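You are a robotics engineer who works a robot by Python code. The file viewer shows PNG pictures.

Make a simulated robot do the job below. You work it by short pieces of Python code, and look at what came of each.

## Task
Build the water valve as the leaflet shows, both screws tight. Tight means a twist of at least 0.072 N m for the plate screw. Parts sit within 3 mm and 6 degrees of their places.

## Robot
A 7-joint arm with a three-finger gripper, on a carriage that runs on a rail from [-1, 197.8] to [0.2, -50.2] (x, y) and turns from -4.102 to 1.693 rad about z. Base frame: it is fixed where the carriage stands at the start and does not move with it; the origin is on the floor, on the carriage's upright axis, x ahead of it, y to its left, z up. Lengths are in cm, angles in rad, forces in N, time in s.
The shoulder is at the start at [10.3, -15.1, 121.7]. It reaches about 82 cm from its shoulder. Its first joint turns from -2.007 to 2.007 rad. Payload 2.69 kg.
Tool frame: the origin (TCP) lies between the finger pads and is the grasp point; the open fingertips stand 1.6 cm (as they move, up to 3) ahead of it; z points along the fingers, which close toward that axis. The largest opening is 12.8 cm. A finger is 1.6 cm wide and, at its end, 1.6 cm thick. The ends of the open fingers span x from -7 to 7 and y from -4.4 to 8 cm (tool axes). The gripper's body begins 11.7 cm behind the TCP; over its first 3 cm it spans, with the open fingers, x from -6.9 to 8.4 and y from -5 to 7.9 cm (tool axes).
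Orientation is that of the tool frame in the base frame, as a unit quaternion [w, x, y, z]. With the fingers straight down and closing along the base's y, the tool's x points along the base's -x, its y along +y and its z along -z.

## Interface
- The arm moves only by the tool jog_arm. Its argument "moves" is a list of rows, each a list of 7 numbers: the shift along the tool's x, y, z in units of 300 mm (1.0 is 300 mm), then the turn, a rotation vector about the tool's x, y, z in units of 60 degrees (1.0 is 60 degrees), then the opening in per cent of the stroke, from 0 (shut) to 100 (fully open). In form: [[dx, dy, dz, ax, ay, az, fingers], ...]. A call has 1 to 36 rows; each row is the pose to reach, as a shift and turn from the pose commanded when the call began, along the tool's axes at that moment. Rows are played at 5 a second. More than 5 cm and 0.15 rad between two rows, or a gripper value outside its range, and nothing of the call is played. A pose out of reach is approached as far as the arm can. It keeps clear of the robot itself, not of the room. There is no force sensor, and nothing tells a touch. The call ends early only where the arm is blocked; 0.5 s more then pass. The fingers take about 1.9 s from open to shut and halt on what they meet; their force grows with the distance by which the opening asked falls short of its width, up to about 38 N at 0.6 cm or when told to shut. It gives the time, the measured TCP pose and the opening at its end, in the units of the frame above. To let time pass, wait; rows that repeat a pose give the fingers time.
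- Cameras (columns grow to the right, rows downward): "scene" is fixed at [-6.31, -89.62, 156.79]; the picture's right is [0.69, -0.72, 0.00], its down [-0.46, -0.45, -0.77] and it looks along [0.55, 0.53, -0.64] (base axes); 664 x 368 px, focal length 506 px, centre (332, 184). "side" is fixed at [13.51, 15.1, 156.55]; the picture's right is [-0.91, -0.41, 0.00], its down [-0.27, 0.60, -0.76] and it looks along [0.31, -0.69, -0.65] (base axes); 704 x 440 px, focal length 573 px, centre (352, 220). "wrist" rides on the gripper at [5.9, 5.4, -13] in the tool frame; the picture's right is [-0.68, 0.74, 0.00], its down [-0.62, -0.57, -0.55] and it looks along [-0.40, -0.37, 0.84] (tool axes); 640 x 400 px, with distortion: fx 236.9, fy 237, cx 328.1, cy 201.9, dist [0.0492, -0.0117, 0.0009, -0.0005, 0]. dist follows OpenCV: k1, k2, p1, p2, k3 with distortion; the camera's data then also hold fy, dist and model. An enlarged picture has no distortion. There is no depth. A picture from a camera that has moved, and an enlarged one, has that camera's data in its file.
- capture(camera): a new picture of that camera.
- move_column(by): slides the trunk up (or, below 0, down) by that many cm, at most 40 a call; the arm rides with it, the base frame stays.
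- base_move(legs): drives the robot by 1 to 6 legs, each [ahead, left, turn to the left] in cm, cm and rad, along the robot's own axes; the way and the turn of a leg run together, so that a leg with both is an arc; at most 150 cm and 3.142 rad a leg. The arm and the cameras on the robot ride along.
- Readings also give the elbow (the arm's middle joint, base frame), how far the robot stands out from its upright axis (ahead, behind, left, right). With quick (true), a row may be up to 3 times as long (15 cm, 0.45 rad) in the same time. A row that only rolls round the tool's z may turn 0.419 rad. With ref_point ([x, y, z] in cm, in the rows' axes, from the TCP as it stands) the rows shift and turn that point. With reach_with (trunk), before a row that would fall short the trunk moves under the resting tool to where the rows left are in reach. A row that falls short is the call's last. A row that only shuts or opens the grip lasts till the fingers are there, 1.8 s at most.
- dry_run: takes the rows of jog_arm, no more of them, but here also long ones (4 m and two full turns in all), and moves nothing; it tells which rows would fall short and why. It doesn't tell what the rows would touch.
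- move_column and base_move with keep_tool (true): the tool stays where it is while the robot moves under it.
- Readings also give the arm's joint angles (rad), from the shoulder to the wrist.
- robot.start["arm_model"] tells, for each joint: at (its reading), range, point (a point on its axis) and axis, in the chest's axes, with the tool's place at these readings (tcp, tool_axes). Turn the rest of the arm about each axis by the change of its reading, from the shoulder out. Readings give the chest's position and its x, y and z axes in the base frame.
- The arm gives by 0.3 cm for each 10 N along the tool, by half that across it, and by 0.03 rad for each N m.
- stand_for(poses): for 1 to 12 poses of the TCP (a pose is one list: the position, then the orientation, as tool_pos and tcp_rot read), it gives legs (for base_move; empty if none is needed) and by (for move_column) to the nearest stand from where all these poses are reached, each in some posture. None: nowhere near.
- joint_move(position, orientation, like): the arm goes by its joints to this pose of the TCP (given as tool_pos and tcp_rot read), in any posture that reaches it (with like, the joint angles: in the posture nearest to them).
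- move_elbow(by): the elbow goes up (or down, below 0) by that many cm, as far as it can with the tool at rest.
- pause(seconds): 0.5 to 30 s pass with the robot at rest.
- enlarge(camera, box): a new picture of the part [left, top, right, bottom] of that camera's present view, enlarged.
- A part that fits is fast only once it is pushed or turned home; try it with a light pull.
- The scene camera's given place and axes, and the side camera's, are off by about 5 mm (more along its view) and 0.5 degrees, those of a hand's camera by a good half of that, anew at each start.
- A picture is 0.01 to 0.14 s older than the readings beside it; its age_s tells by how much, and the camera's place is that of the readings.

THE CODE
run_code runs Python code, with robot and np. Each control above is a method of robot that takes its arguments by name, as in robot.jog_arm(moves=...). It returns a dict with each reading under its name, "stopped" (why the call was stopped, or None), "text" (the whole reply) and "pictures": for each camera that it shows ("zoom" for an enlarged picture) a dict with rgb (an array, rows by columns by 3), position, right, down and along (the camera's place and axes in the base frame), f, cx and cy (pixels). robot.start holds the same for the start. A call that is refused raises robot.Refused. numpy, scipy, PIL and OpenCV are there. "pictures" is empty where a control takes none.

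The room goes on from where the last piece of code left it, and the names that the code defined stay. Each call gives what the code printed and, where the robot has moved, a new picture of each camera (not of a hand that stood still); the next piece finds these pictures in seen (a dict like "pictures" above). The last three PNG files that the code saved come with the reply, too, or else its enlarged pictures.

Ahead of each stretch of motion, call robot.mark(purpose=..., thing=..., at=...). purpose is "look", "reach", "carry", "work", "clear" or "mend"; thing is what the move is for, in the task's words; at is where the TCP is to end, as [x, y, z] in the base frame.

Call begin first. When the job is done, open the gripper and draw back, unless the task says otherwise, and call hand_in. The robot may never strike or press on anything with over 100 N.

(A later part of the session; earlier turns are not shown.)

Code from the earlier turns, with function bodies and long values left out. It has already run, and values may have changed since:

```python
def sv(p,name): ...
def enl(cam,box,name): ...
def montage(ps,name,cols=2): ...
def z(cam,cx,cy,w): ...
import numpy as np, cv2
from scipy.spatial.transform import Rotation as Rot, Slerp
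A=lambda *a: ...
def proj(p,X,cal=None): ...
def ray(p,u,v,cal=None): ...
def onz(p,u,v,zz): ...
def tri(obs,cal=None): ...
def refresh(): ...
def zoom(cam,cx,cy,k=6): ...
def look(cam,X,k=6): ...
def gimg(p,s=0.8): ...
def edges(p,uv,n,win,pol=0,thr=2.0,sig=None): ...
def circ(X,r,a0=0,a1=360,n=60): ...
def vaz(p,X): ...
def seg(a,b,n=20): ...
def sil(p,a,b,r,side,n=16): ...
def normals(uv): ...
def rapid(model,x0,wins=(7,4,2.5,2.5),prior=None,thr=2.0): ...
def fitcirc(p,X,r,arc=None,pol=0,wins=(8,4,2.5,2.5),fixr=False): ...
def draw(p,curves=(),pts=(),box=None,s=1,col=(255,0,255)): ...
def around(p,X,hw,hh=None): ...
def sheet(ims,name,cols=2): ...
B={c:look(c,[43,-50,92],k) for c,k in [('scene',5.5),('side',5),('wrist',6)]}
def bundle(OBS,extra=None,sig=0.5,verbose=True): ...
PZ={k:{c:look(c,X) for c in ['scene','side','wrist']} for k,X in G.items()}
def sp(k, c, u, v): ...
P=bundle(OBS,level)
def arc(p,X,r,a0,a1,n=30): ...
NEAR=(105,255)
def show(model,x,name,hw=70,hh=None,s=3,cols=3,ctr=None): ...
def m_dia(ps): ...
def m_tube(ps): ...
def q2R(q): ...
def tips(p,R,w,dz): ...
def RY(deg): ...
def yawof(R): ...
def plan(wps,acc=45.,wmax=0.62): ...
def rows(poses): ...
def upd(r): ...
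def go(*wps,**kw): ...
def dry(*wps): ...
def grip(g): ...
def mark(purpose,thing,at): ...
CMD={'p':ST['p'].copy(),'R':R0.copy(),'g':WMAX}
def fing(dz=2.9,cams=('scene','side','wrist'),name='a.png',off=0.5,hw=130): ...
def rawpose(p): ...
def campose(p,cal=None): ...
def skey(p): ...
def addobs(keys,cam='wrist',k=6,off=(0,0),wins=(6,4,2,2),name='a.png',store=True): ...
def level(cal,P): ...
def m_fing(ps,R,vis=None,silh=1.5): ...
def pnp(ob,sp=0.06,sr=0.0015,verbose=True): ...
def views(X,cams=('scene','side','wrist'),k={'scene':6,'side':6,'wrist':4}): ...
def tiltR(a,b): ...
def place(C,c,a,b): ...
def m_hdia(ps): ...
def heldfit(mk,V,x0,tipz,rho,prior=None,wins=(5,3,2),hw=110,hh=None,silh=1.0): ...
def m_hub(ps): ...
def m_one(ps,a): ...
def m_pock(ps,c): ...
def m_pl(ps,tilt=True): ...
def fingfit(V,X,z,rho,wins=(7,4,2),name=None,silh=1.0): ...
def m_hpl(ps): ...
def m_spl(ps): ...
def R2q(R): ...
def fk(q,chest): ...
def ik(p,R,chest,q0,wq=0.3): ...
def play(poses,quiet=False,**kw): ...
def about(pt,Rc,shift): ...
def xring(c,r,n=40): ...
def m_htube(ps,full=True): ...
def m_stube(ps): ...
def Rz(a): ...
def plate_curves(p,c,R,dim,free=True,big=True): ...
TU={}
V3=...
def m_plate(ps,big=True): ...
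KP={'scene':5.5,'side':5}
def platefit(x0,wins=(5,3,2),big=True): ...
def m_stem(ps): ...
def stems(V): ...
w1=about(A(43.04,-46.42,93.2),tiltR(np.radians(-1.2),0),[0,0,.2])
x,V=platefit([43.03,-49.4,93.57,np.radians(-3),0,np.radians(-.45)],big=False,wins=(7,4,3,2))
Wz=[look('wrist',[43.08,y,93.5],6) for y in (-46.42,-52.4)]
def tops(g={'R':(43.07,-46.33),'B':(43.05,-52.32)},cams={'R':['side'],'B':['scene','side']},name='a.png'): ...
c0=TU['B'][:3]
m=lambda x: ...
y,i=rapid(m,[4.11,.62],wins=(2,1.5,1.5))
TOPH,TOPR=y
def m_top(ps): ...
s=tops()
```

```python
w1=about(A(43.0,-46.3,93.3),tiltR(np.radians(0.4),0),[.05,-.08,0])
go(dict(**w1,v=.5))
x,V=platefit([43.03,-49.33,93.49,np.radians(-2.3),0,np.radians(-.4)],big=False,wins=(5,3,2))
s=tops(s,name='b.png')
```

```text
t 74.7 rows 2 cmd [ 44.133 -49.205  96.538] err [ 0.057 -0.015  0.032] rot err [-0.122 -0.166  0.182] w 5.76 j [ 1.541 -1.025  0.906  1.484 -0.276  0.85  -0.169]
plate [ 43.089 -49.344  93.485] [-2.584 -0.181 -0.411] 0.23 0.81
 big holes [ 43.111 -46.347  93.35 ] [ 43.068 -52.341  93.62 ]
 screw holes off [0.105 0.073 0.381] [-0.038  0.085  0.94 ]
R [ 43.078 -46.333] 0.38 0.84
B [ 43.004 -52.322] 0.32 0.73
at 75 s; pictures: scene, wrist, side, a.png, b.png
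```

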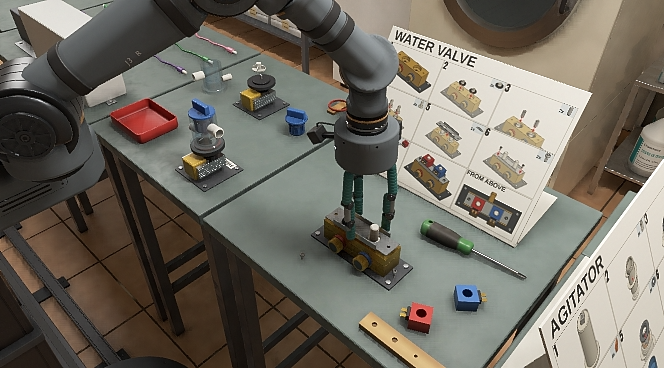

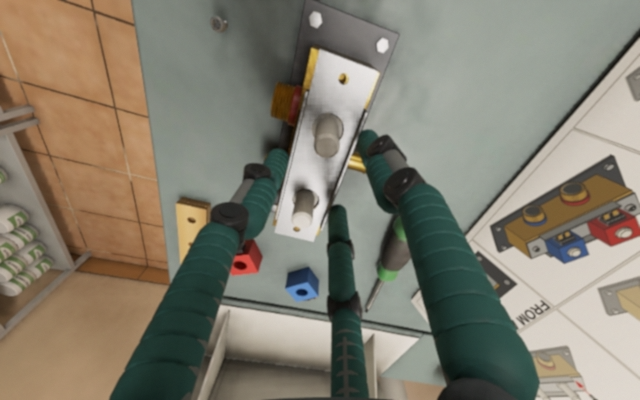

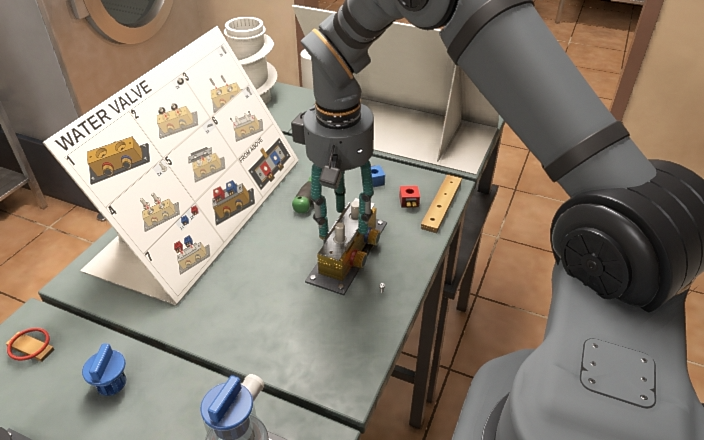

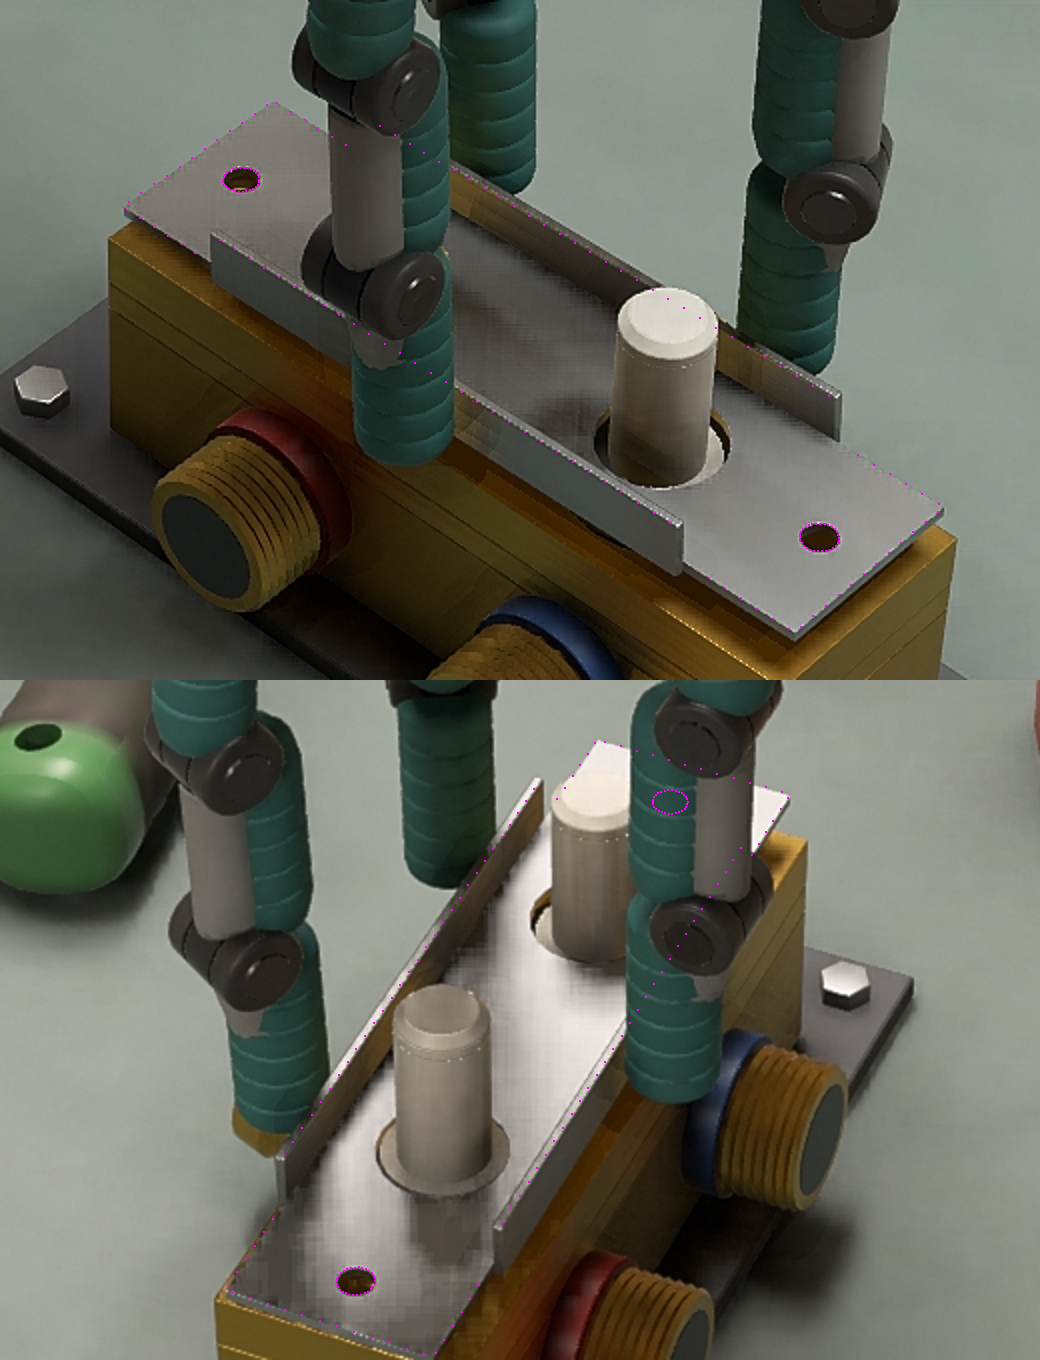

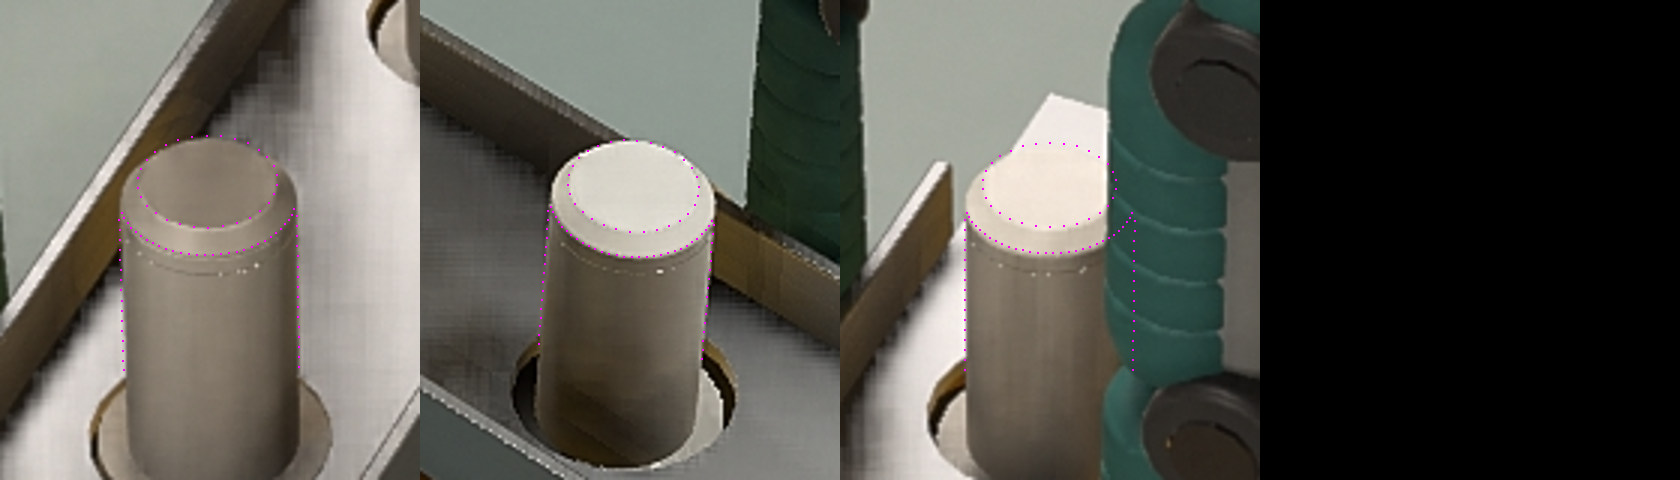

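```python
Rl=Rz(np.radians(-.1))@tiltR(np.radians(2.45),0)
w1=about(A(43.11,-46.35,93.3),Rl,[-.045,.02,0])
w0=about(A(43.11,-46.35,93.3),Rot.from_rotvec(.2*Rot.from_matrix(Rl).as_rotvec()).as_matrix(),[-.045,.02,0])
go(dict(**w0,v=.3,b=.02),dict(**w1,v=.4),wmax=.06)
x,V=platefit([43.05,-49.33,93.37,0,0,np.radians(-.5)],big=False,wins=(7,5,3,2))
s=tops(s,name='b.png')
```

```text
t 75.8 rows 4 cmd [ 44.083 -49.323  96.413] err [ 0.057 -0.077  0.257] rot err [-0.039 -0.03   0.279] w 5.76 j [ 1.524 -0.977  0.923  1.447 -0.234  0.902 -0.257]
plate [ 43.107 -49.341  93.41 ] [ 0.031 -0.093 -0.349] 0.25 0.77
 big holes [ 43.125 -46.341  93.411] [ 43.088 -52.341  93.408]
 screw holes off [0.116 0.082 0.588] [-0.014  0.081  0.582]
R [ 43.094 -46.328] 0.43 0.85
B [ 43.02  -52.327] 0.32 0.77
at 76 s; pictures: scene, wrist, side, a.png, b.png
```

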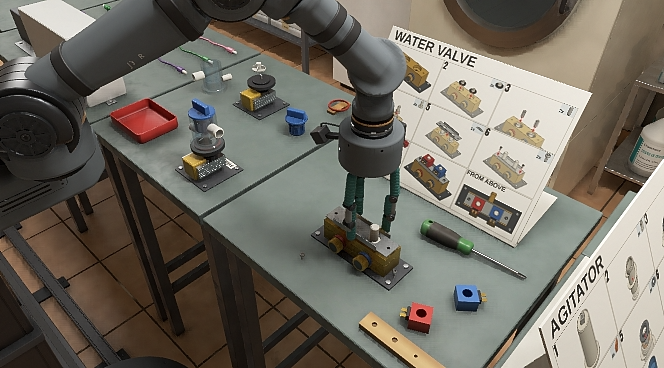

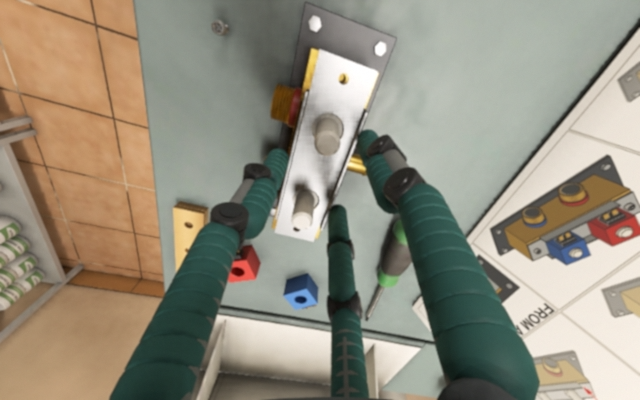

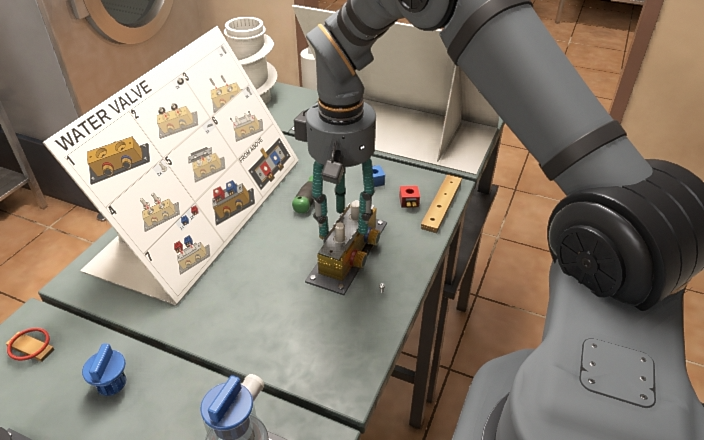

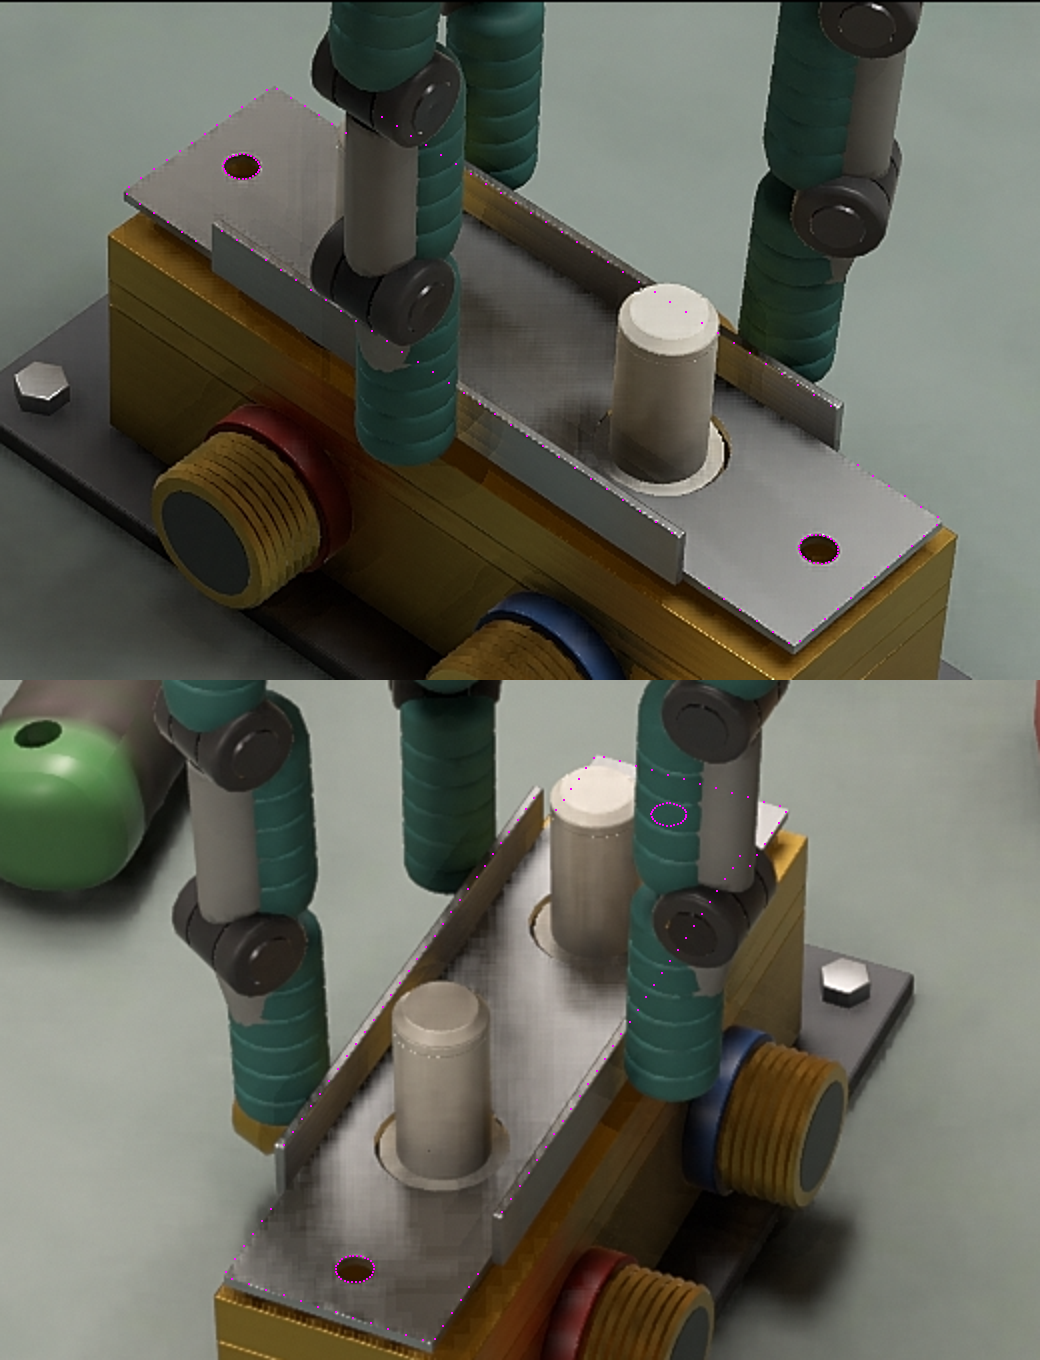

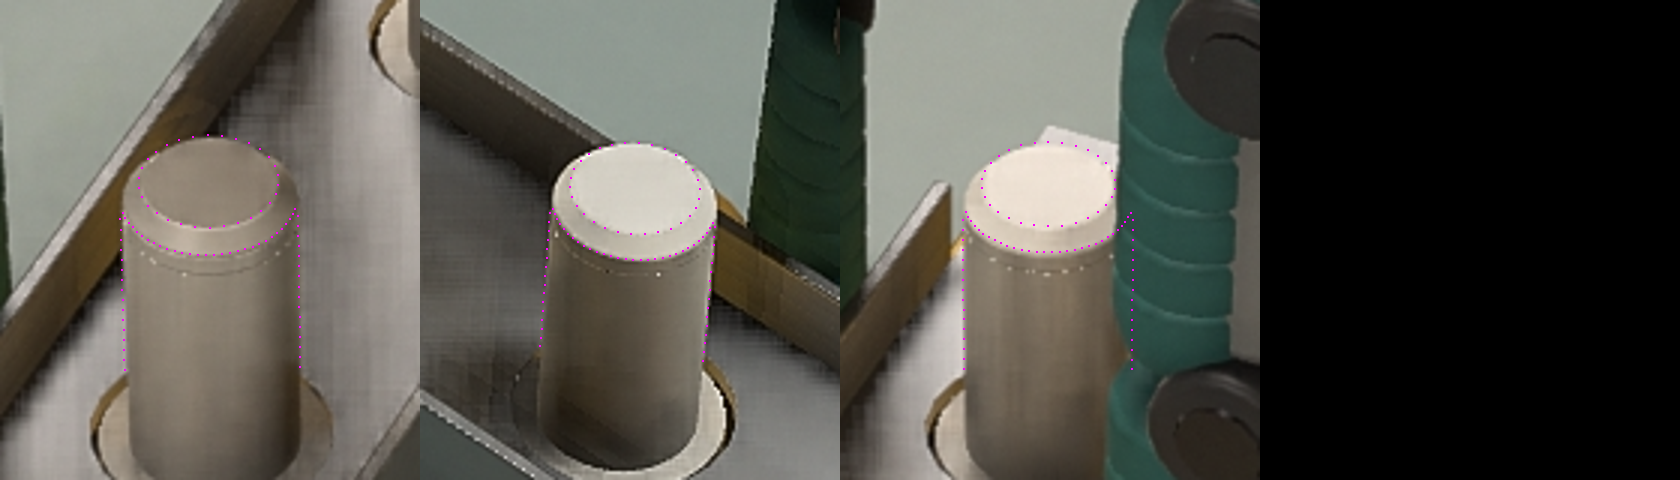

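```python
mark('carry','plate',CMD['p']+A(0,0,-.4))
w1=about(x[:3],Rz(np.radians(.65)),[-.05,-.07,-.28])
go(dict(**w1,v=.6))
x,V=platefit([43.06,-49.42,93.12,0,0,np.radians(.25)],big=False,wins=(6,4,3,2))
```

```text
t 76.6 rows 3 cmd [ 44.033 -49.382  96.133] err [ 0.037 -0.078  0.077] rot err [-0.039 -0.031  0.101] w 5.76 j [ 1.527 -0.981  0.929  1.45  -0.23   0.892 -0.264]
plate [ 42.985 -49.339  93.108] [ 0.001 -0.075  0.143] 0.2 0.79
 big holes [ 42.978 -46.339  93.108] [ 42.993 -52.339  93.108]
 screw holes off [-0.059  0.085  0.283] [-0.082  0.084  0.283]
at 77 s; pictures: scene, wrist, side, a.png
```

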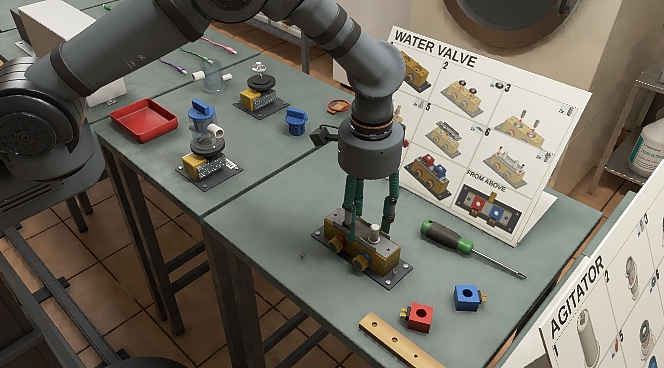

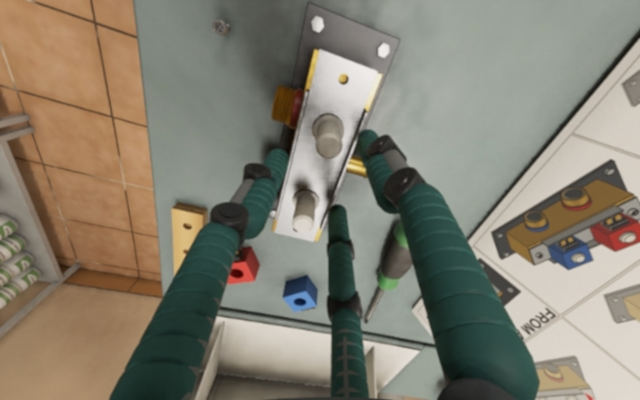

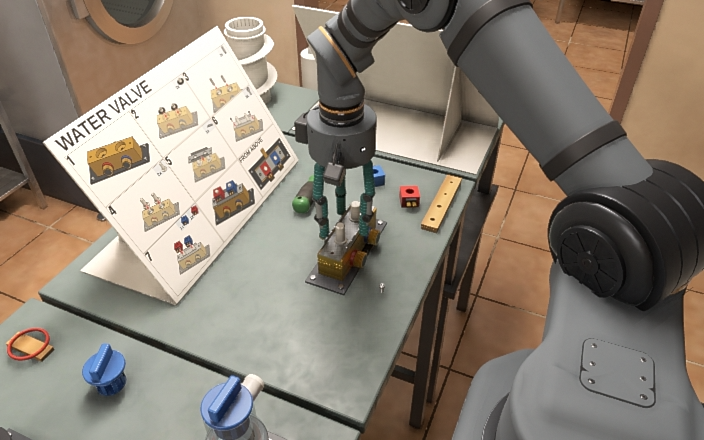

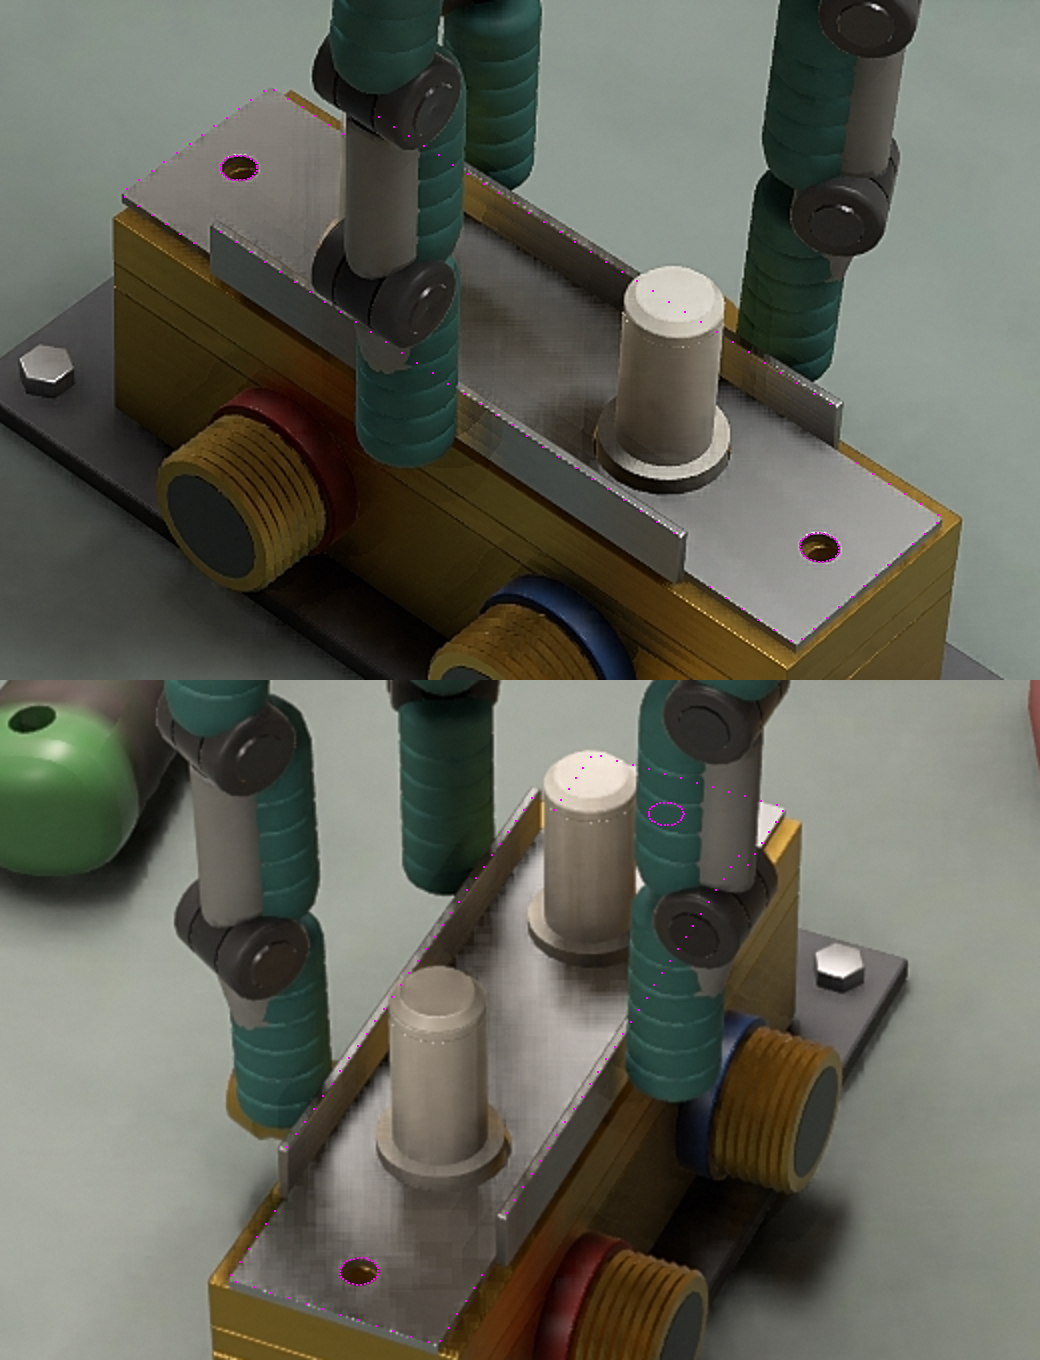

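```python
w1=about(x[:3],Rz(np.radians(.1)),[.05,-.08,-.02])
go(dict(**w1,v=.4))
x,V=platefit([43.05,-49.41,93.09,0,0,np.radians(.2)],big=False,wins=(5,3,2))
```

```text
t 77.1 rows 2 cmd [ 44.083 -49.46   96.113] err [-0.003  0.03   0.117] rot err [-0.01   0.079  0.001] w 5.76 j [ 1.525 -0.976  0.932  1.445 -0.232  0.895 -0.264]
plate [ 43.032 -49.417  93.078] [-0.007 -0.064  0.075] 0.22 0.76
 big holes [ 43.028 -46.417  93.077] [ 43.036 -52.417  93.078]
 screw holes off [-0.005  0.006  0.252] [-0.043  0.005  0.254]
at 77 s; pictures: scene, wrist, side, a.png
```

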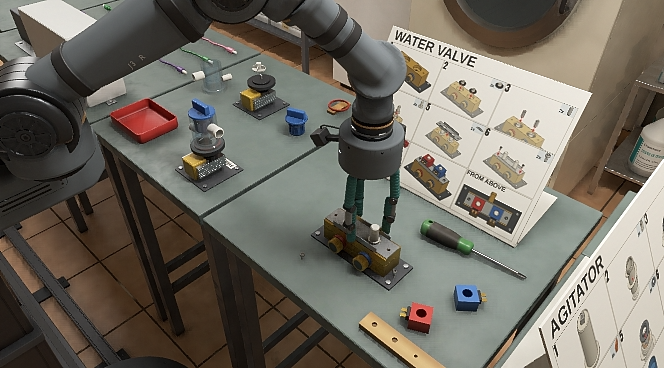

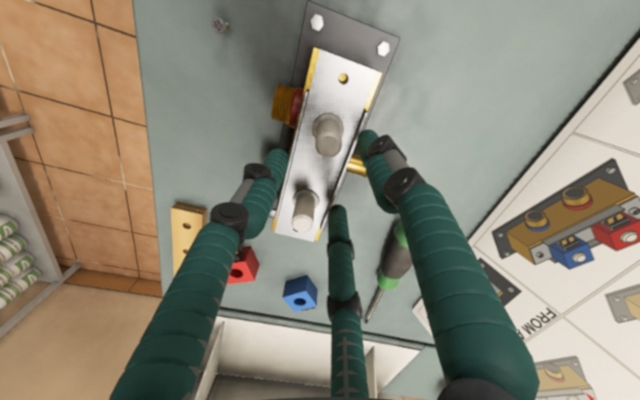

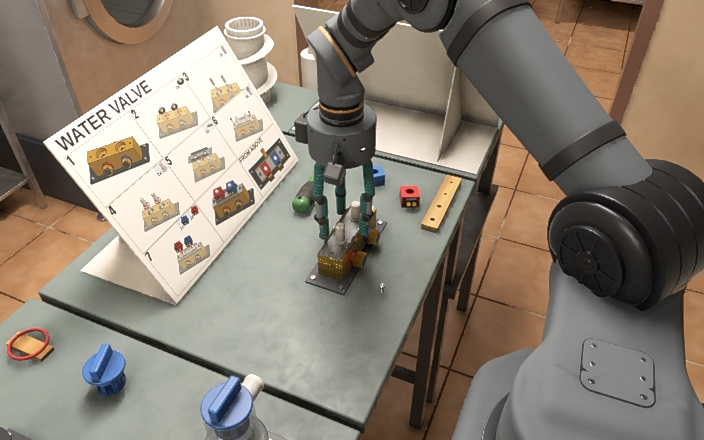

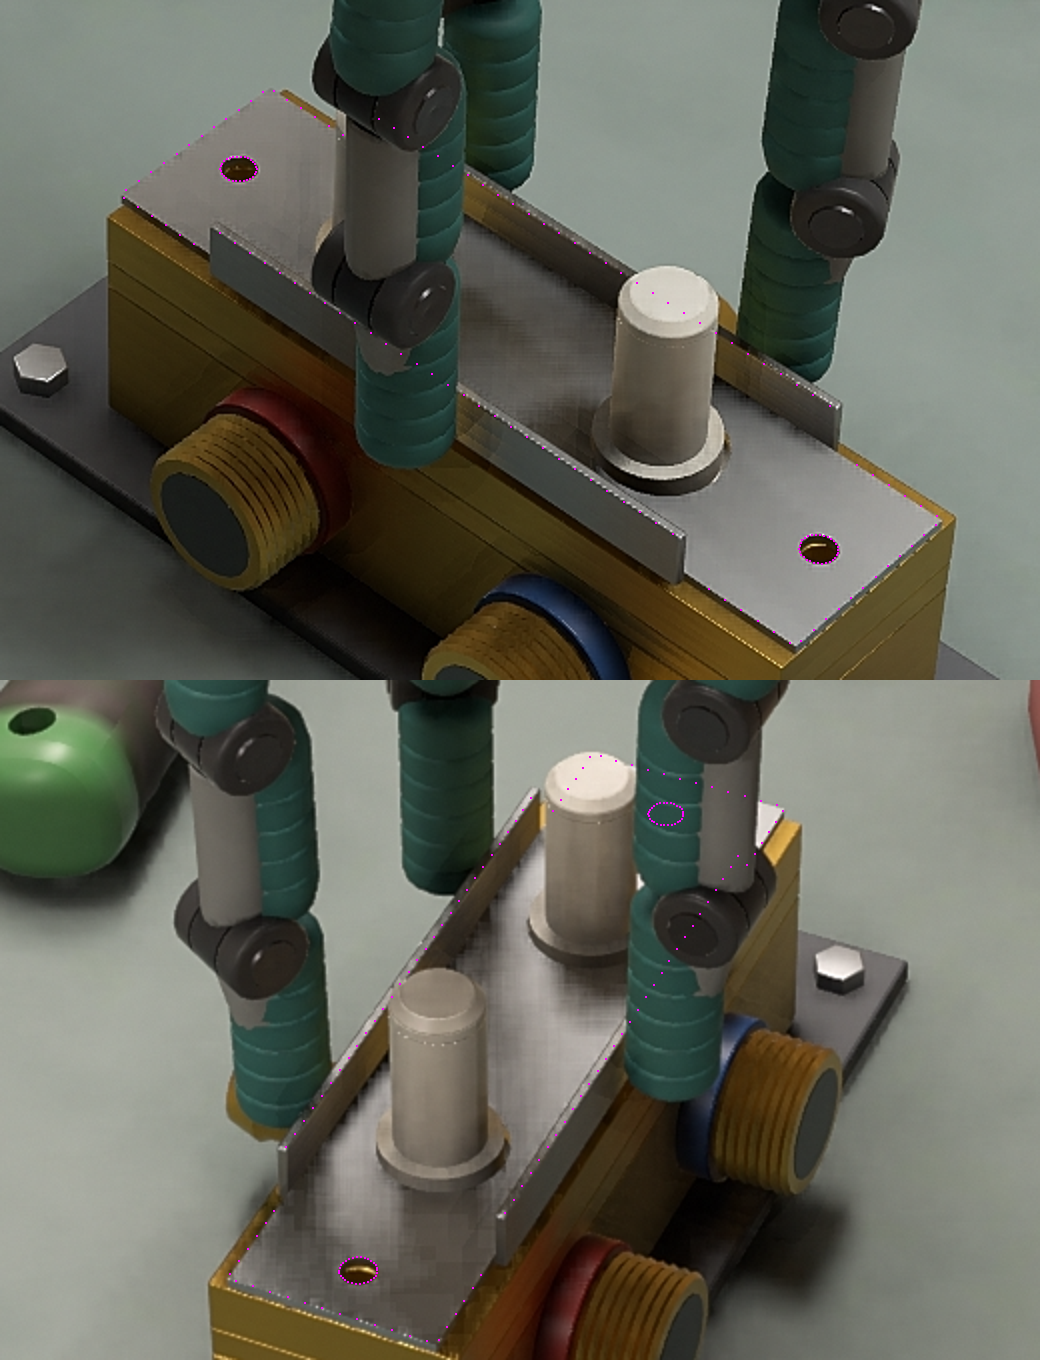

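```python
w1=about(x[:3],Rz(np.radians(.15)),[.025,0,-.14])
go(dict(**w1,v=.4))
x,V=platefit([43.05,-49.41,93.04,0,0,np.radians(.2)],big=False,wins=(4,3,2))
R=tiltR(x[3],x[4])@Rz(x[5]); e=max(np.linalg.norm((x[:3]+R@A(0,s*6.2,0)-P[k])[:2]) for s,k in [(1,'hR'),(-1,'hB')])
if e<0.055:
    mark('clear','plate',CMD['p']+A(0,0,4))
    grip(6.5)
    x,V=platefit(x,big=False,wins=(4,3,2))
```

```text
t 77.7 rows 2 cmd [ 44.108 -49.457  95.973] err [0.002 0.017 0.257] rot err [-0.039 -0.031 -0.149] w 5.76 j [ 1.524 -0.976  0.932  1.443 -0.232  0.894 -0.264]
plate [ 43.058 -49.427  93.075] [-0.064 -0.105  0.079] 0.2 0.76
 big holes [ 43.054 -46.427  93.071] [ 43.062 -52.427  93.078]
 screw holes off [ 0.021 -0.003  0.243] [-0.016 -0.004  0.257]
t 78.3 rows 1 cmd [ 44.108 -49.457  95.973] err [0.032 0.017 0.117] rot err [-0.01   0.079 -0.149] w 6.43 j [ 1.524 -0.974  0.935  1.443 -0.234  0.894 -0.264]
plate [ 43.036 -49.423  93.077] [-0.08   0.087  0.054] 0.2 0.78
 big holes [ 43.033 -46.423  93.073] [ 43.038 -52.423  93.081]
 screw holes off [0.001 0.001 0.244] [-0.041 -0.     0.261]
at 78 s; pictures: scene, wrist, side, a.png
```

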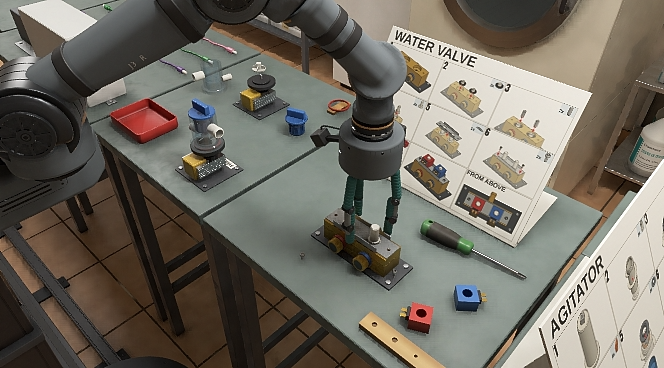

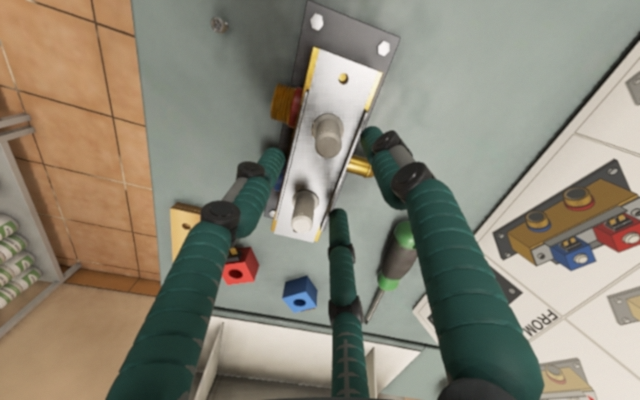

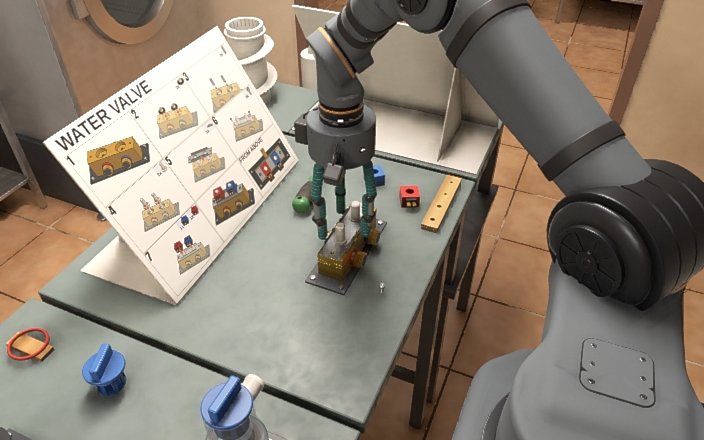

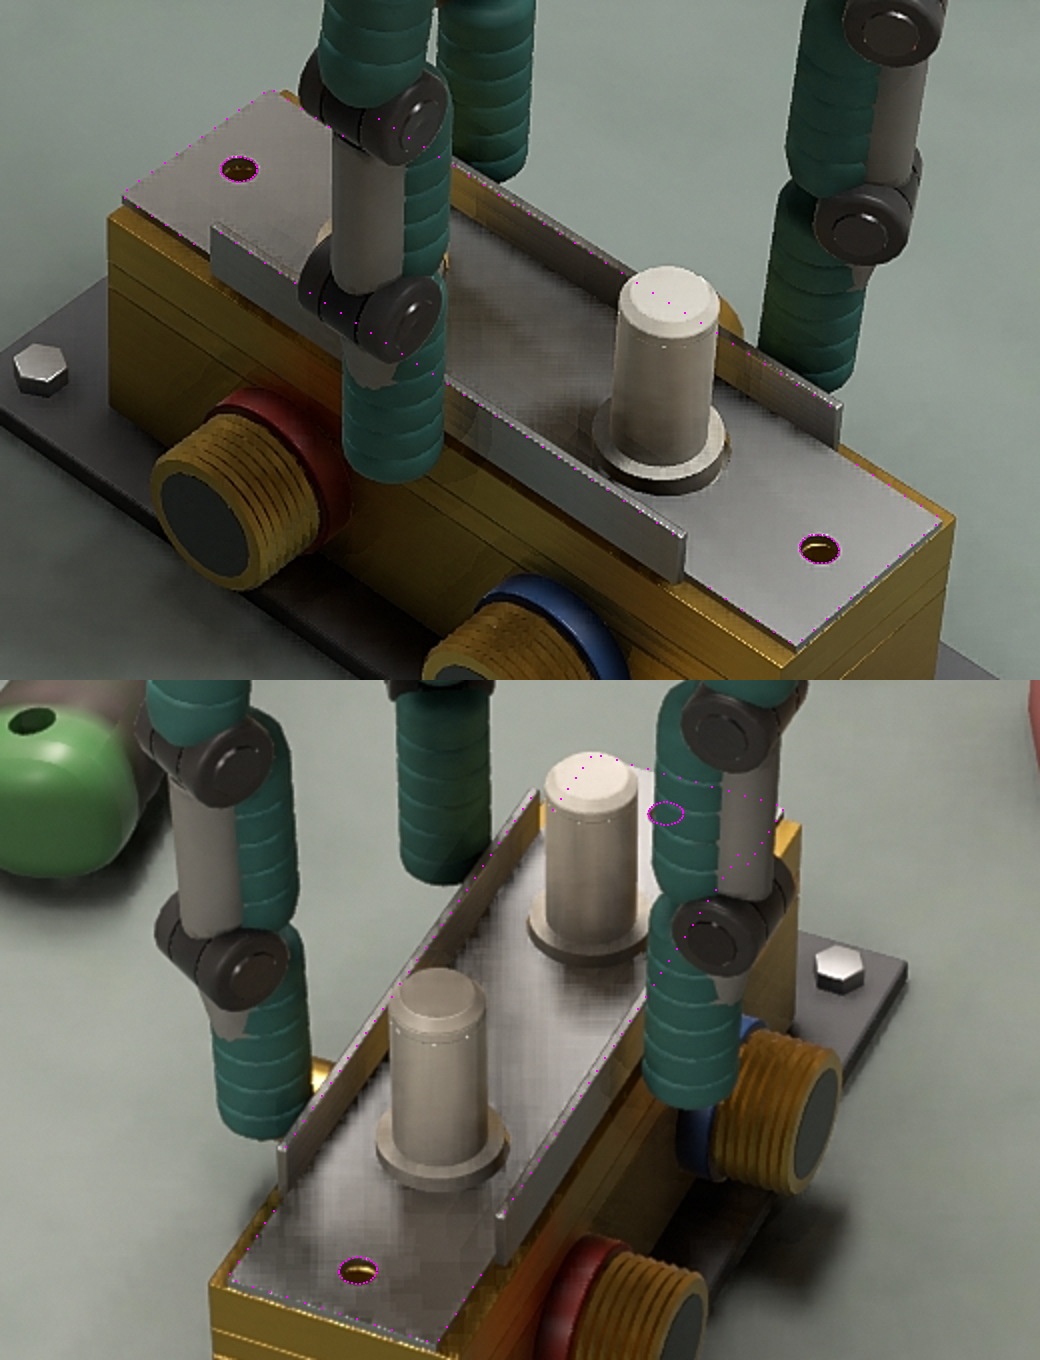

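```python
PLATE=x.copy()
S1=views([34.3,-43.35,88.9],('scene','side','wrist'),{'scene':6,'side':6,'wrist':6})
S2={'scene':look('scene',[42.3,-58.3,89.3],6)}
def m_scr(ps):
    def m(x):
        X,Y,zt,rt,zh,rh,zu,rs,zb=x; o=[]
        for p in ps:
            o+=[(p,arc(p,[X,Y,zt],rt,0,360),0),(p,arc(p,[X,Y,zu],rh,*NEAR),0),(p,arc(p,[X,Y,zb],rs,130,230,10),0)]+[(p,sil(p,[X,Y,zu+.03],[X,Y,zh],rh,s,5),0) for s in (1,-1)]+[(p,sil(p,[X,Y,zb+.1],[X,Y,zb+.45],rs,s,6),0) for s in (1,-1)]
        return o
    return m
ims=[draw(p,box=around(p,[34.3,-43.35,88.8],35,45),s=7) for p in [S1['scene'],S1['side'],PZ['screw1']['side']]]+[draw(S2['scene'],box=around(S2['scene'],[42.3,-58.3,89.3],35,45),s=7)]
sheet(ims,'a.png',2)
m=m_scr([S1['scene'],S1['side']]); y,i=rapid(m,[34.3,-43.33,89.42,.3,89.25,.45,88.95,.24,87.92],wins=(4,3,2,1.5),prior=[1,1,1,1,.001,1,1,1,1]); print(y,i['med'],i['inl']); show(m,y,'b.png',35,45,s=7,cols=2); SC1=y
```

```text
[ 34.373 -43.161  89.382   0.324  89.25    0.448  89.042   0.243  87.712] 0.16 0.92
at 78 s; pictures: a.png, b.png
```

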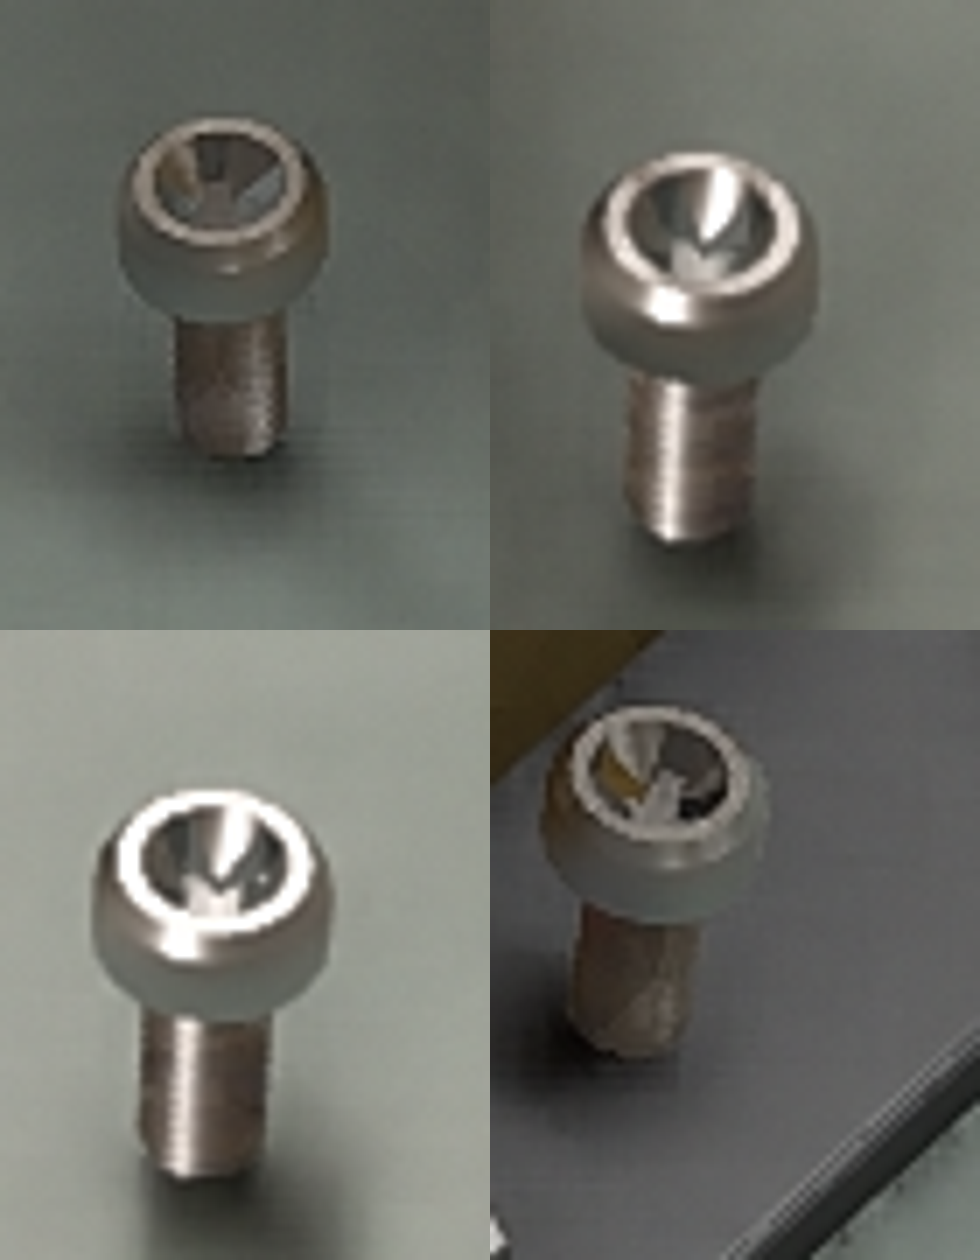

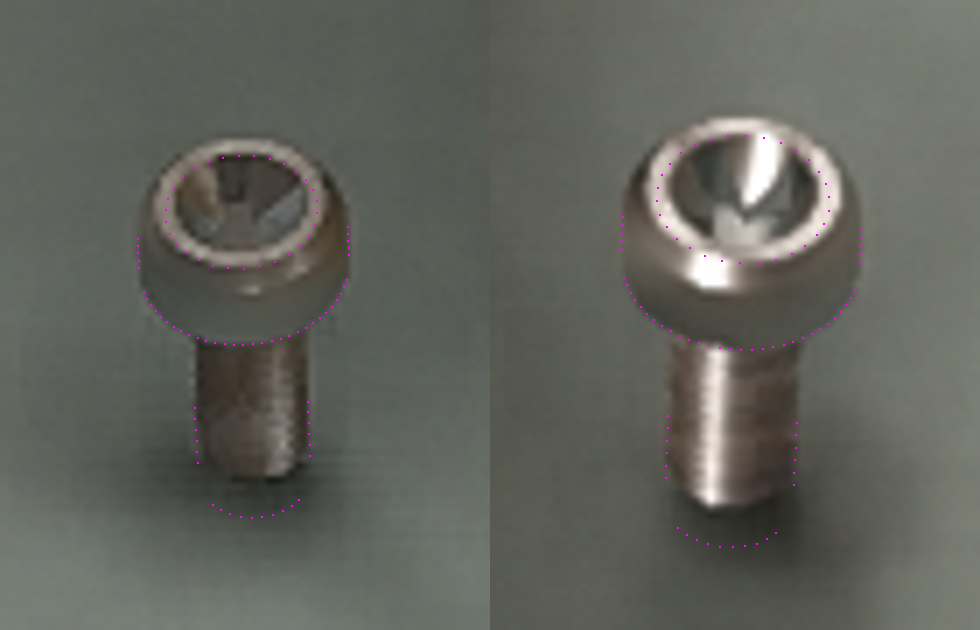

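```python
m=lambda x:[(p,arc(p,[SC1[0],SC1[1],x[0]],r,0,360),0) for p in [S1['scene'],S1['side'],PZ['screw1']['side']] for r in (x[1],x[2])]
y,i=rapid(m,[89.45,.29,.375],wins=(1.2,1,1)); print(y,i['med'],i['inl']); HT=y[0]-SC1[6]; RI,RO=y[1:]
def m_head(ps,tilt=False,shank=True,ring=(0,360)):
    def m(x):
        X,Y,Z=x[:3]; a,b=(x[3],x[4]) if len(x)>3 else (0,0); c=A(X,Y,Z); ax=tiltR(a,b)[:,2]; o=[]   # c: centre of the head's underside
        for p in ps:
            o+=[(p,place(C,c,a,b),0) for C in [arc(p,c+A(0,0,HT),RI,*ring),arc(p,c+A(0,0,HT),RO,*ring),arc(p,c,.448,*NEAR)]]
            if shank: o+=[(p,sil(p,c-ax*1.0,c-ax*.6,.243,s,8),0) for s in (1,-1)]
        return o
    return m
m=m_head([S1['scene'],S1['side']]); y,i=rapid(m,[*SC1[:2],SC1[6]],wins=(1.5,1,1)); print(y,i['med'],i['inl']); ims=show(m,y,None,30,35,s=6); SCR1=y
X,e=tri([(S2['scene'],*(A(around(S2['scene'],[42.3,-58.3,89.3],35,45)[:2]).round()+A(660-490,773-630)/7)),(B['wrist'],229/2,537/2)]); print(X,e)
m=m_head([S2['scene'],B['wrist']],shank=False); y,i=rapid(m,X-A(0,0,HT),wins=(2,1.5,1)); print(y,i['med'],i['inl']); ims+=show(m,y,None,30,35,s=6); SCR2=y
sheet(ims,'a.png',4)
for nm,a,b in [('corner -x,-y',(903,640),(968,182)),('corner +x,-y',(1076,490),(741,120)),('corner -x,+y',(229,189),(626,719)),('corner +x,+y',(407,62),(376,642))]:
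    print(nm,tri([(B['scene'],a[0]/2,a[1]/2),(B['side'],b[0]/2,b[1]/2)]))
print('bolt',tri([(B['scene'],161/2,334/2),(B['wrist'],1110/2,75/2)]),tri([(B['side'],1007/2,320/2),(B['wrist'],160/2,445/2)]))
```

```text
[89.44   0.278  0.367] 0.14 0.97
[ 34.375 -43.157  89.043] 0.11 0.99
[ 42.327 -57.804  89.929] [0.018 0.018]
[ 42.338 -57.807  89.536] 0.23 0.93
corner -x,-y (array([ 40.927, -56.613,  92.825]), array([0.005, 0.005]))
corner +x,-y (array([ 45.229, -56.594,  92.82 ]), array([0.012, 0.012]))
corner -x,+y (array([ 40.855, -42.266,  92.829]), array([0.013, 0.013]))
corner +x,+y (array([ 45.208, -42.247,  92.806]), array([0.014, 0.014]))
bolt (array([ 41.701, -41.18 ,  90.46 ]), array([1.953, 1.953])) (array([ 40.551, -57.873,  88.758]), array([0.022, 0.022]))
at 78 s; pictures: a.png
```

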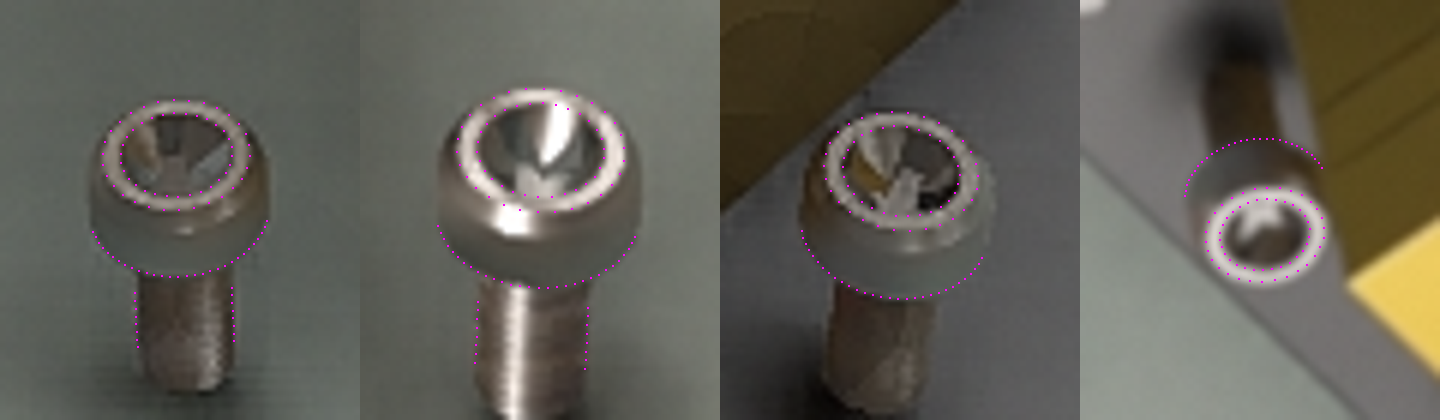

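```python
V=views([41,-49.4,95.5],('scene','side'))
Vf=views([43.5,-49.4,94],('scene','side'),KP); xf=fingfit(Vf,[43.98,-49.42],93.2,4.01)
az=np.radians(yawof(CMD['R'])+210); er=A(np.cos(az),np.sin(az),0); et=A(-np.sin(az),np.cos(az),0); ez=A(0,0,1); f0=xf[:3]+xf[3]*er
def vring(c,r,n=40,a0=0,a1=360):
    t=np.radians(np.linspace(a0,a1,n)); return c+r*(np.cos(t)[:,None]*er+np.sin(t)[:,None]*ez)
def m_kn(x):
    dr,h,l,rc,rk=x; c=f0+dr*er+h*ez
    return [(V['scene'],vring(c+l*et,rc),0),(V['side'],vring(c-l*et,rc),0)]+[(p,sil(p,c-.6*et,c+.6*et,rk,s,8),0) for p in V.values() for s in (1,-1)]
sheet([draw(p,[C for q,C,_ in m_kn([.65,3.3,.95,.4,.75]) if q is p]+[circ(f0,.76)],box=around(p,f0+2.5*ez,90,110),s=4) for p in V.values()],'a.png')
```

```text
fingers [ 43.991 -49.439  93.178   4.037   0.005] 0.18 0.84 vs cmd [-0.117  0.018 -2.795]
at 78 s; pictures: a.png
```

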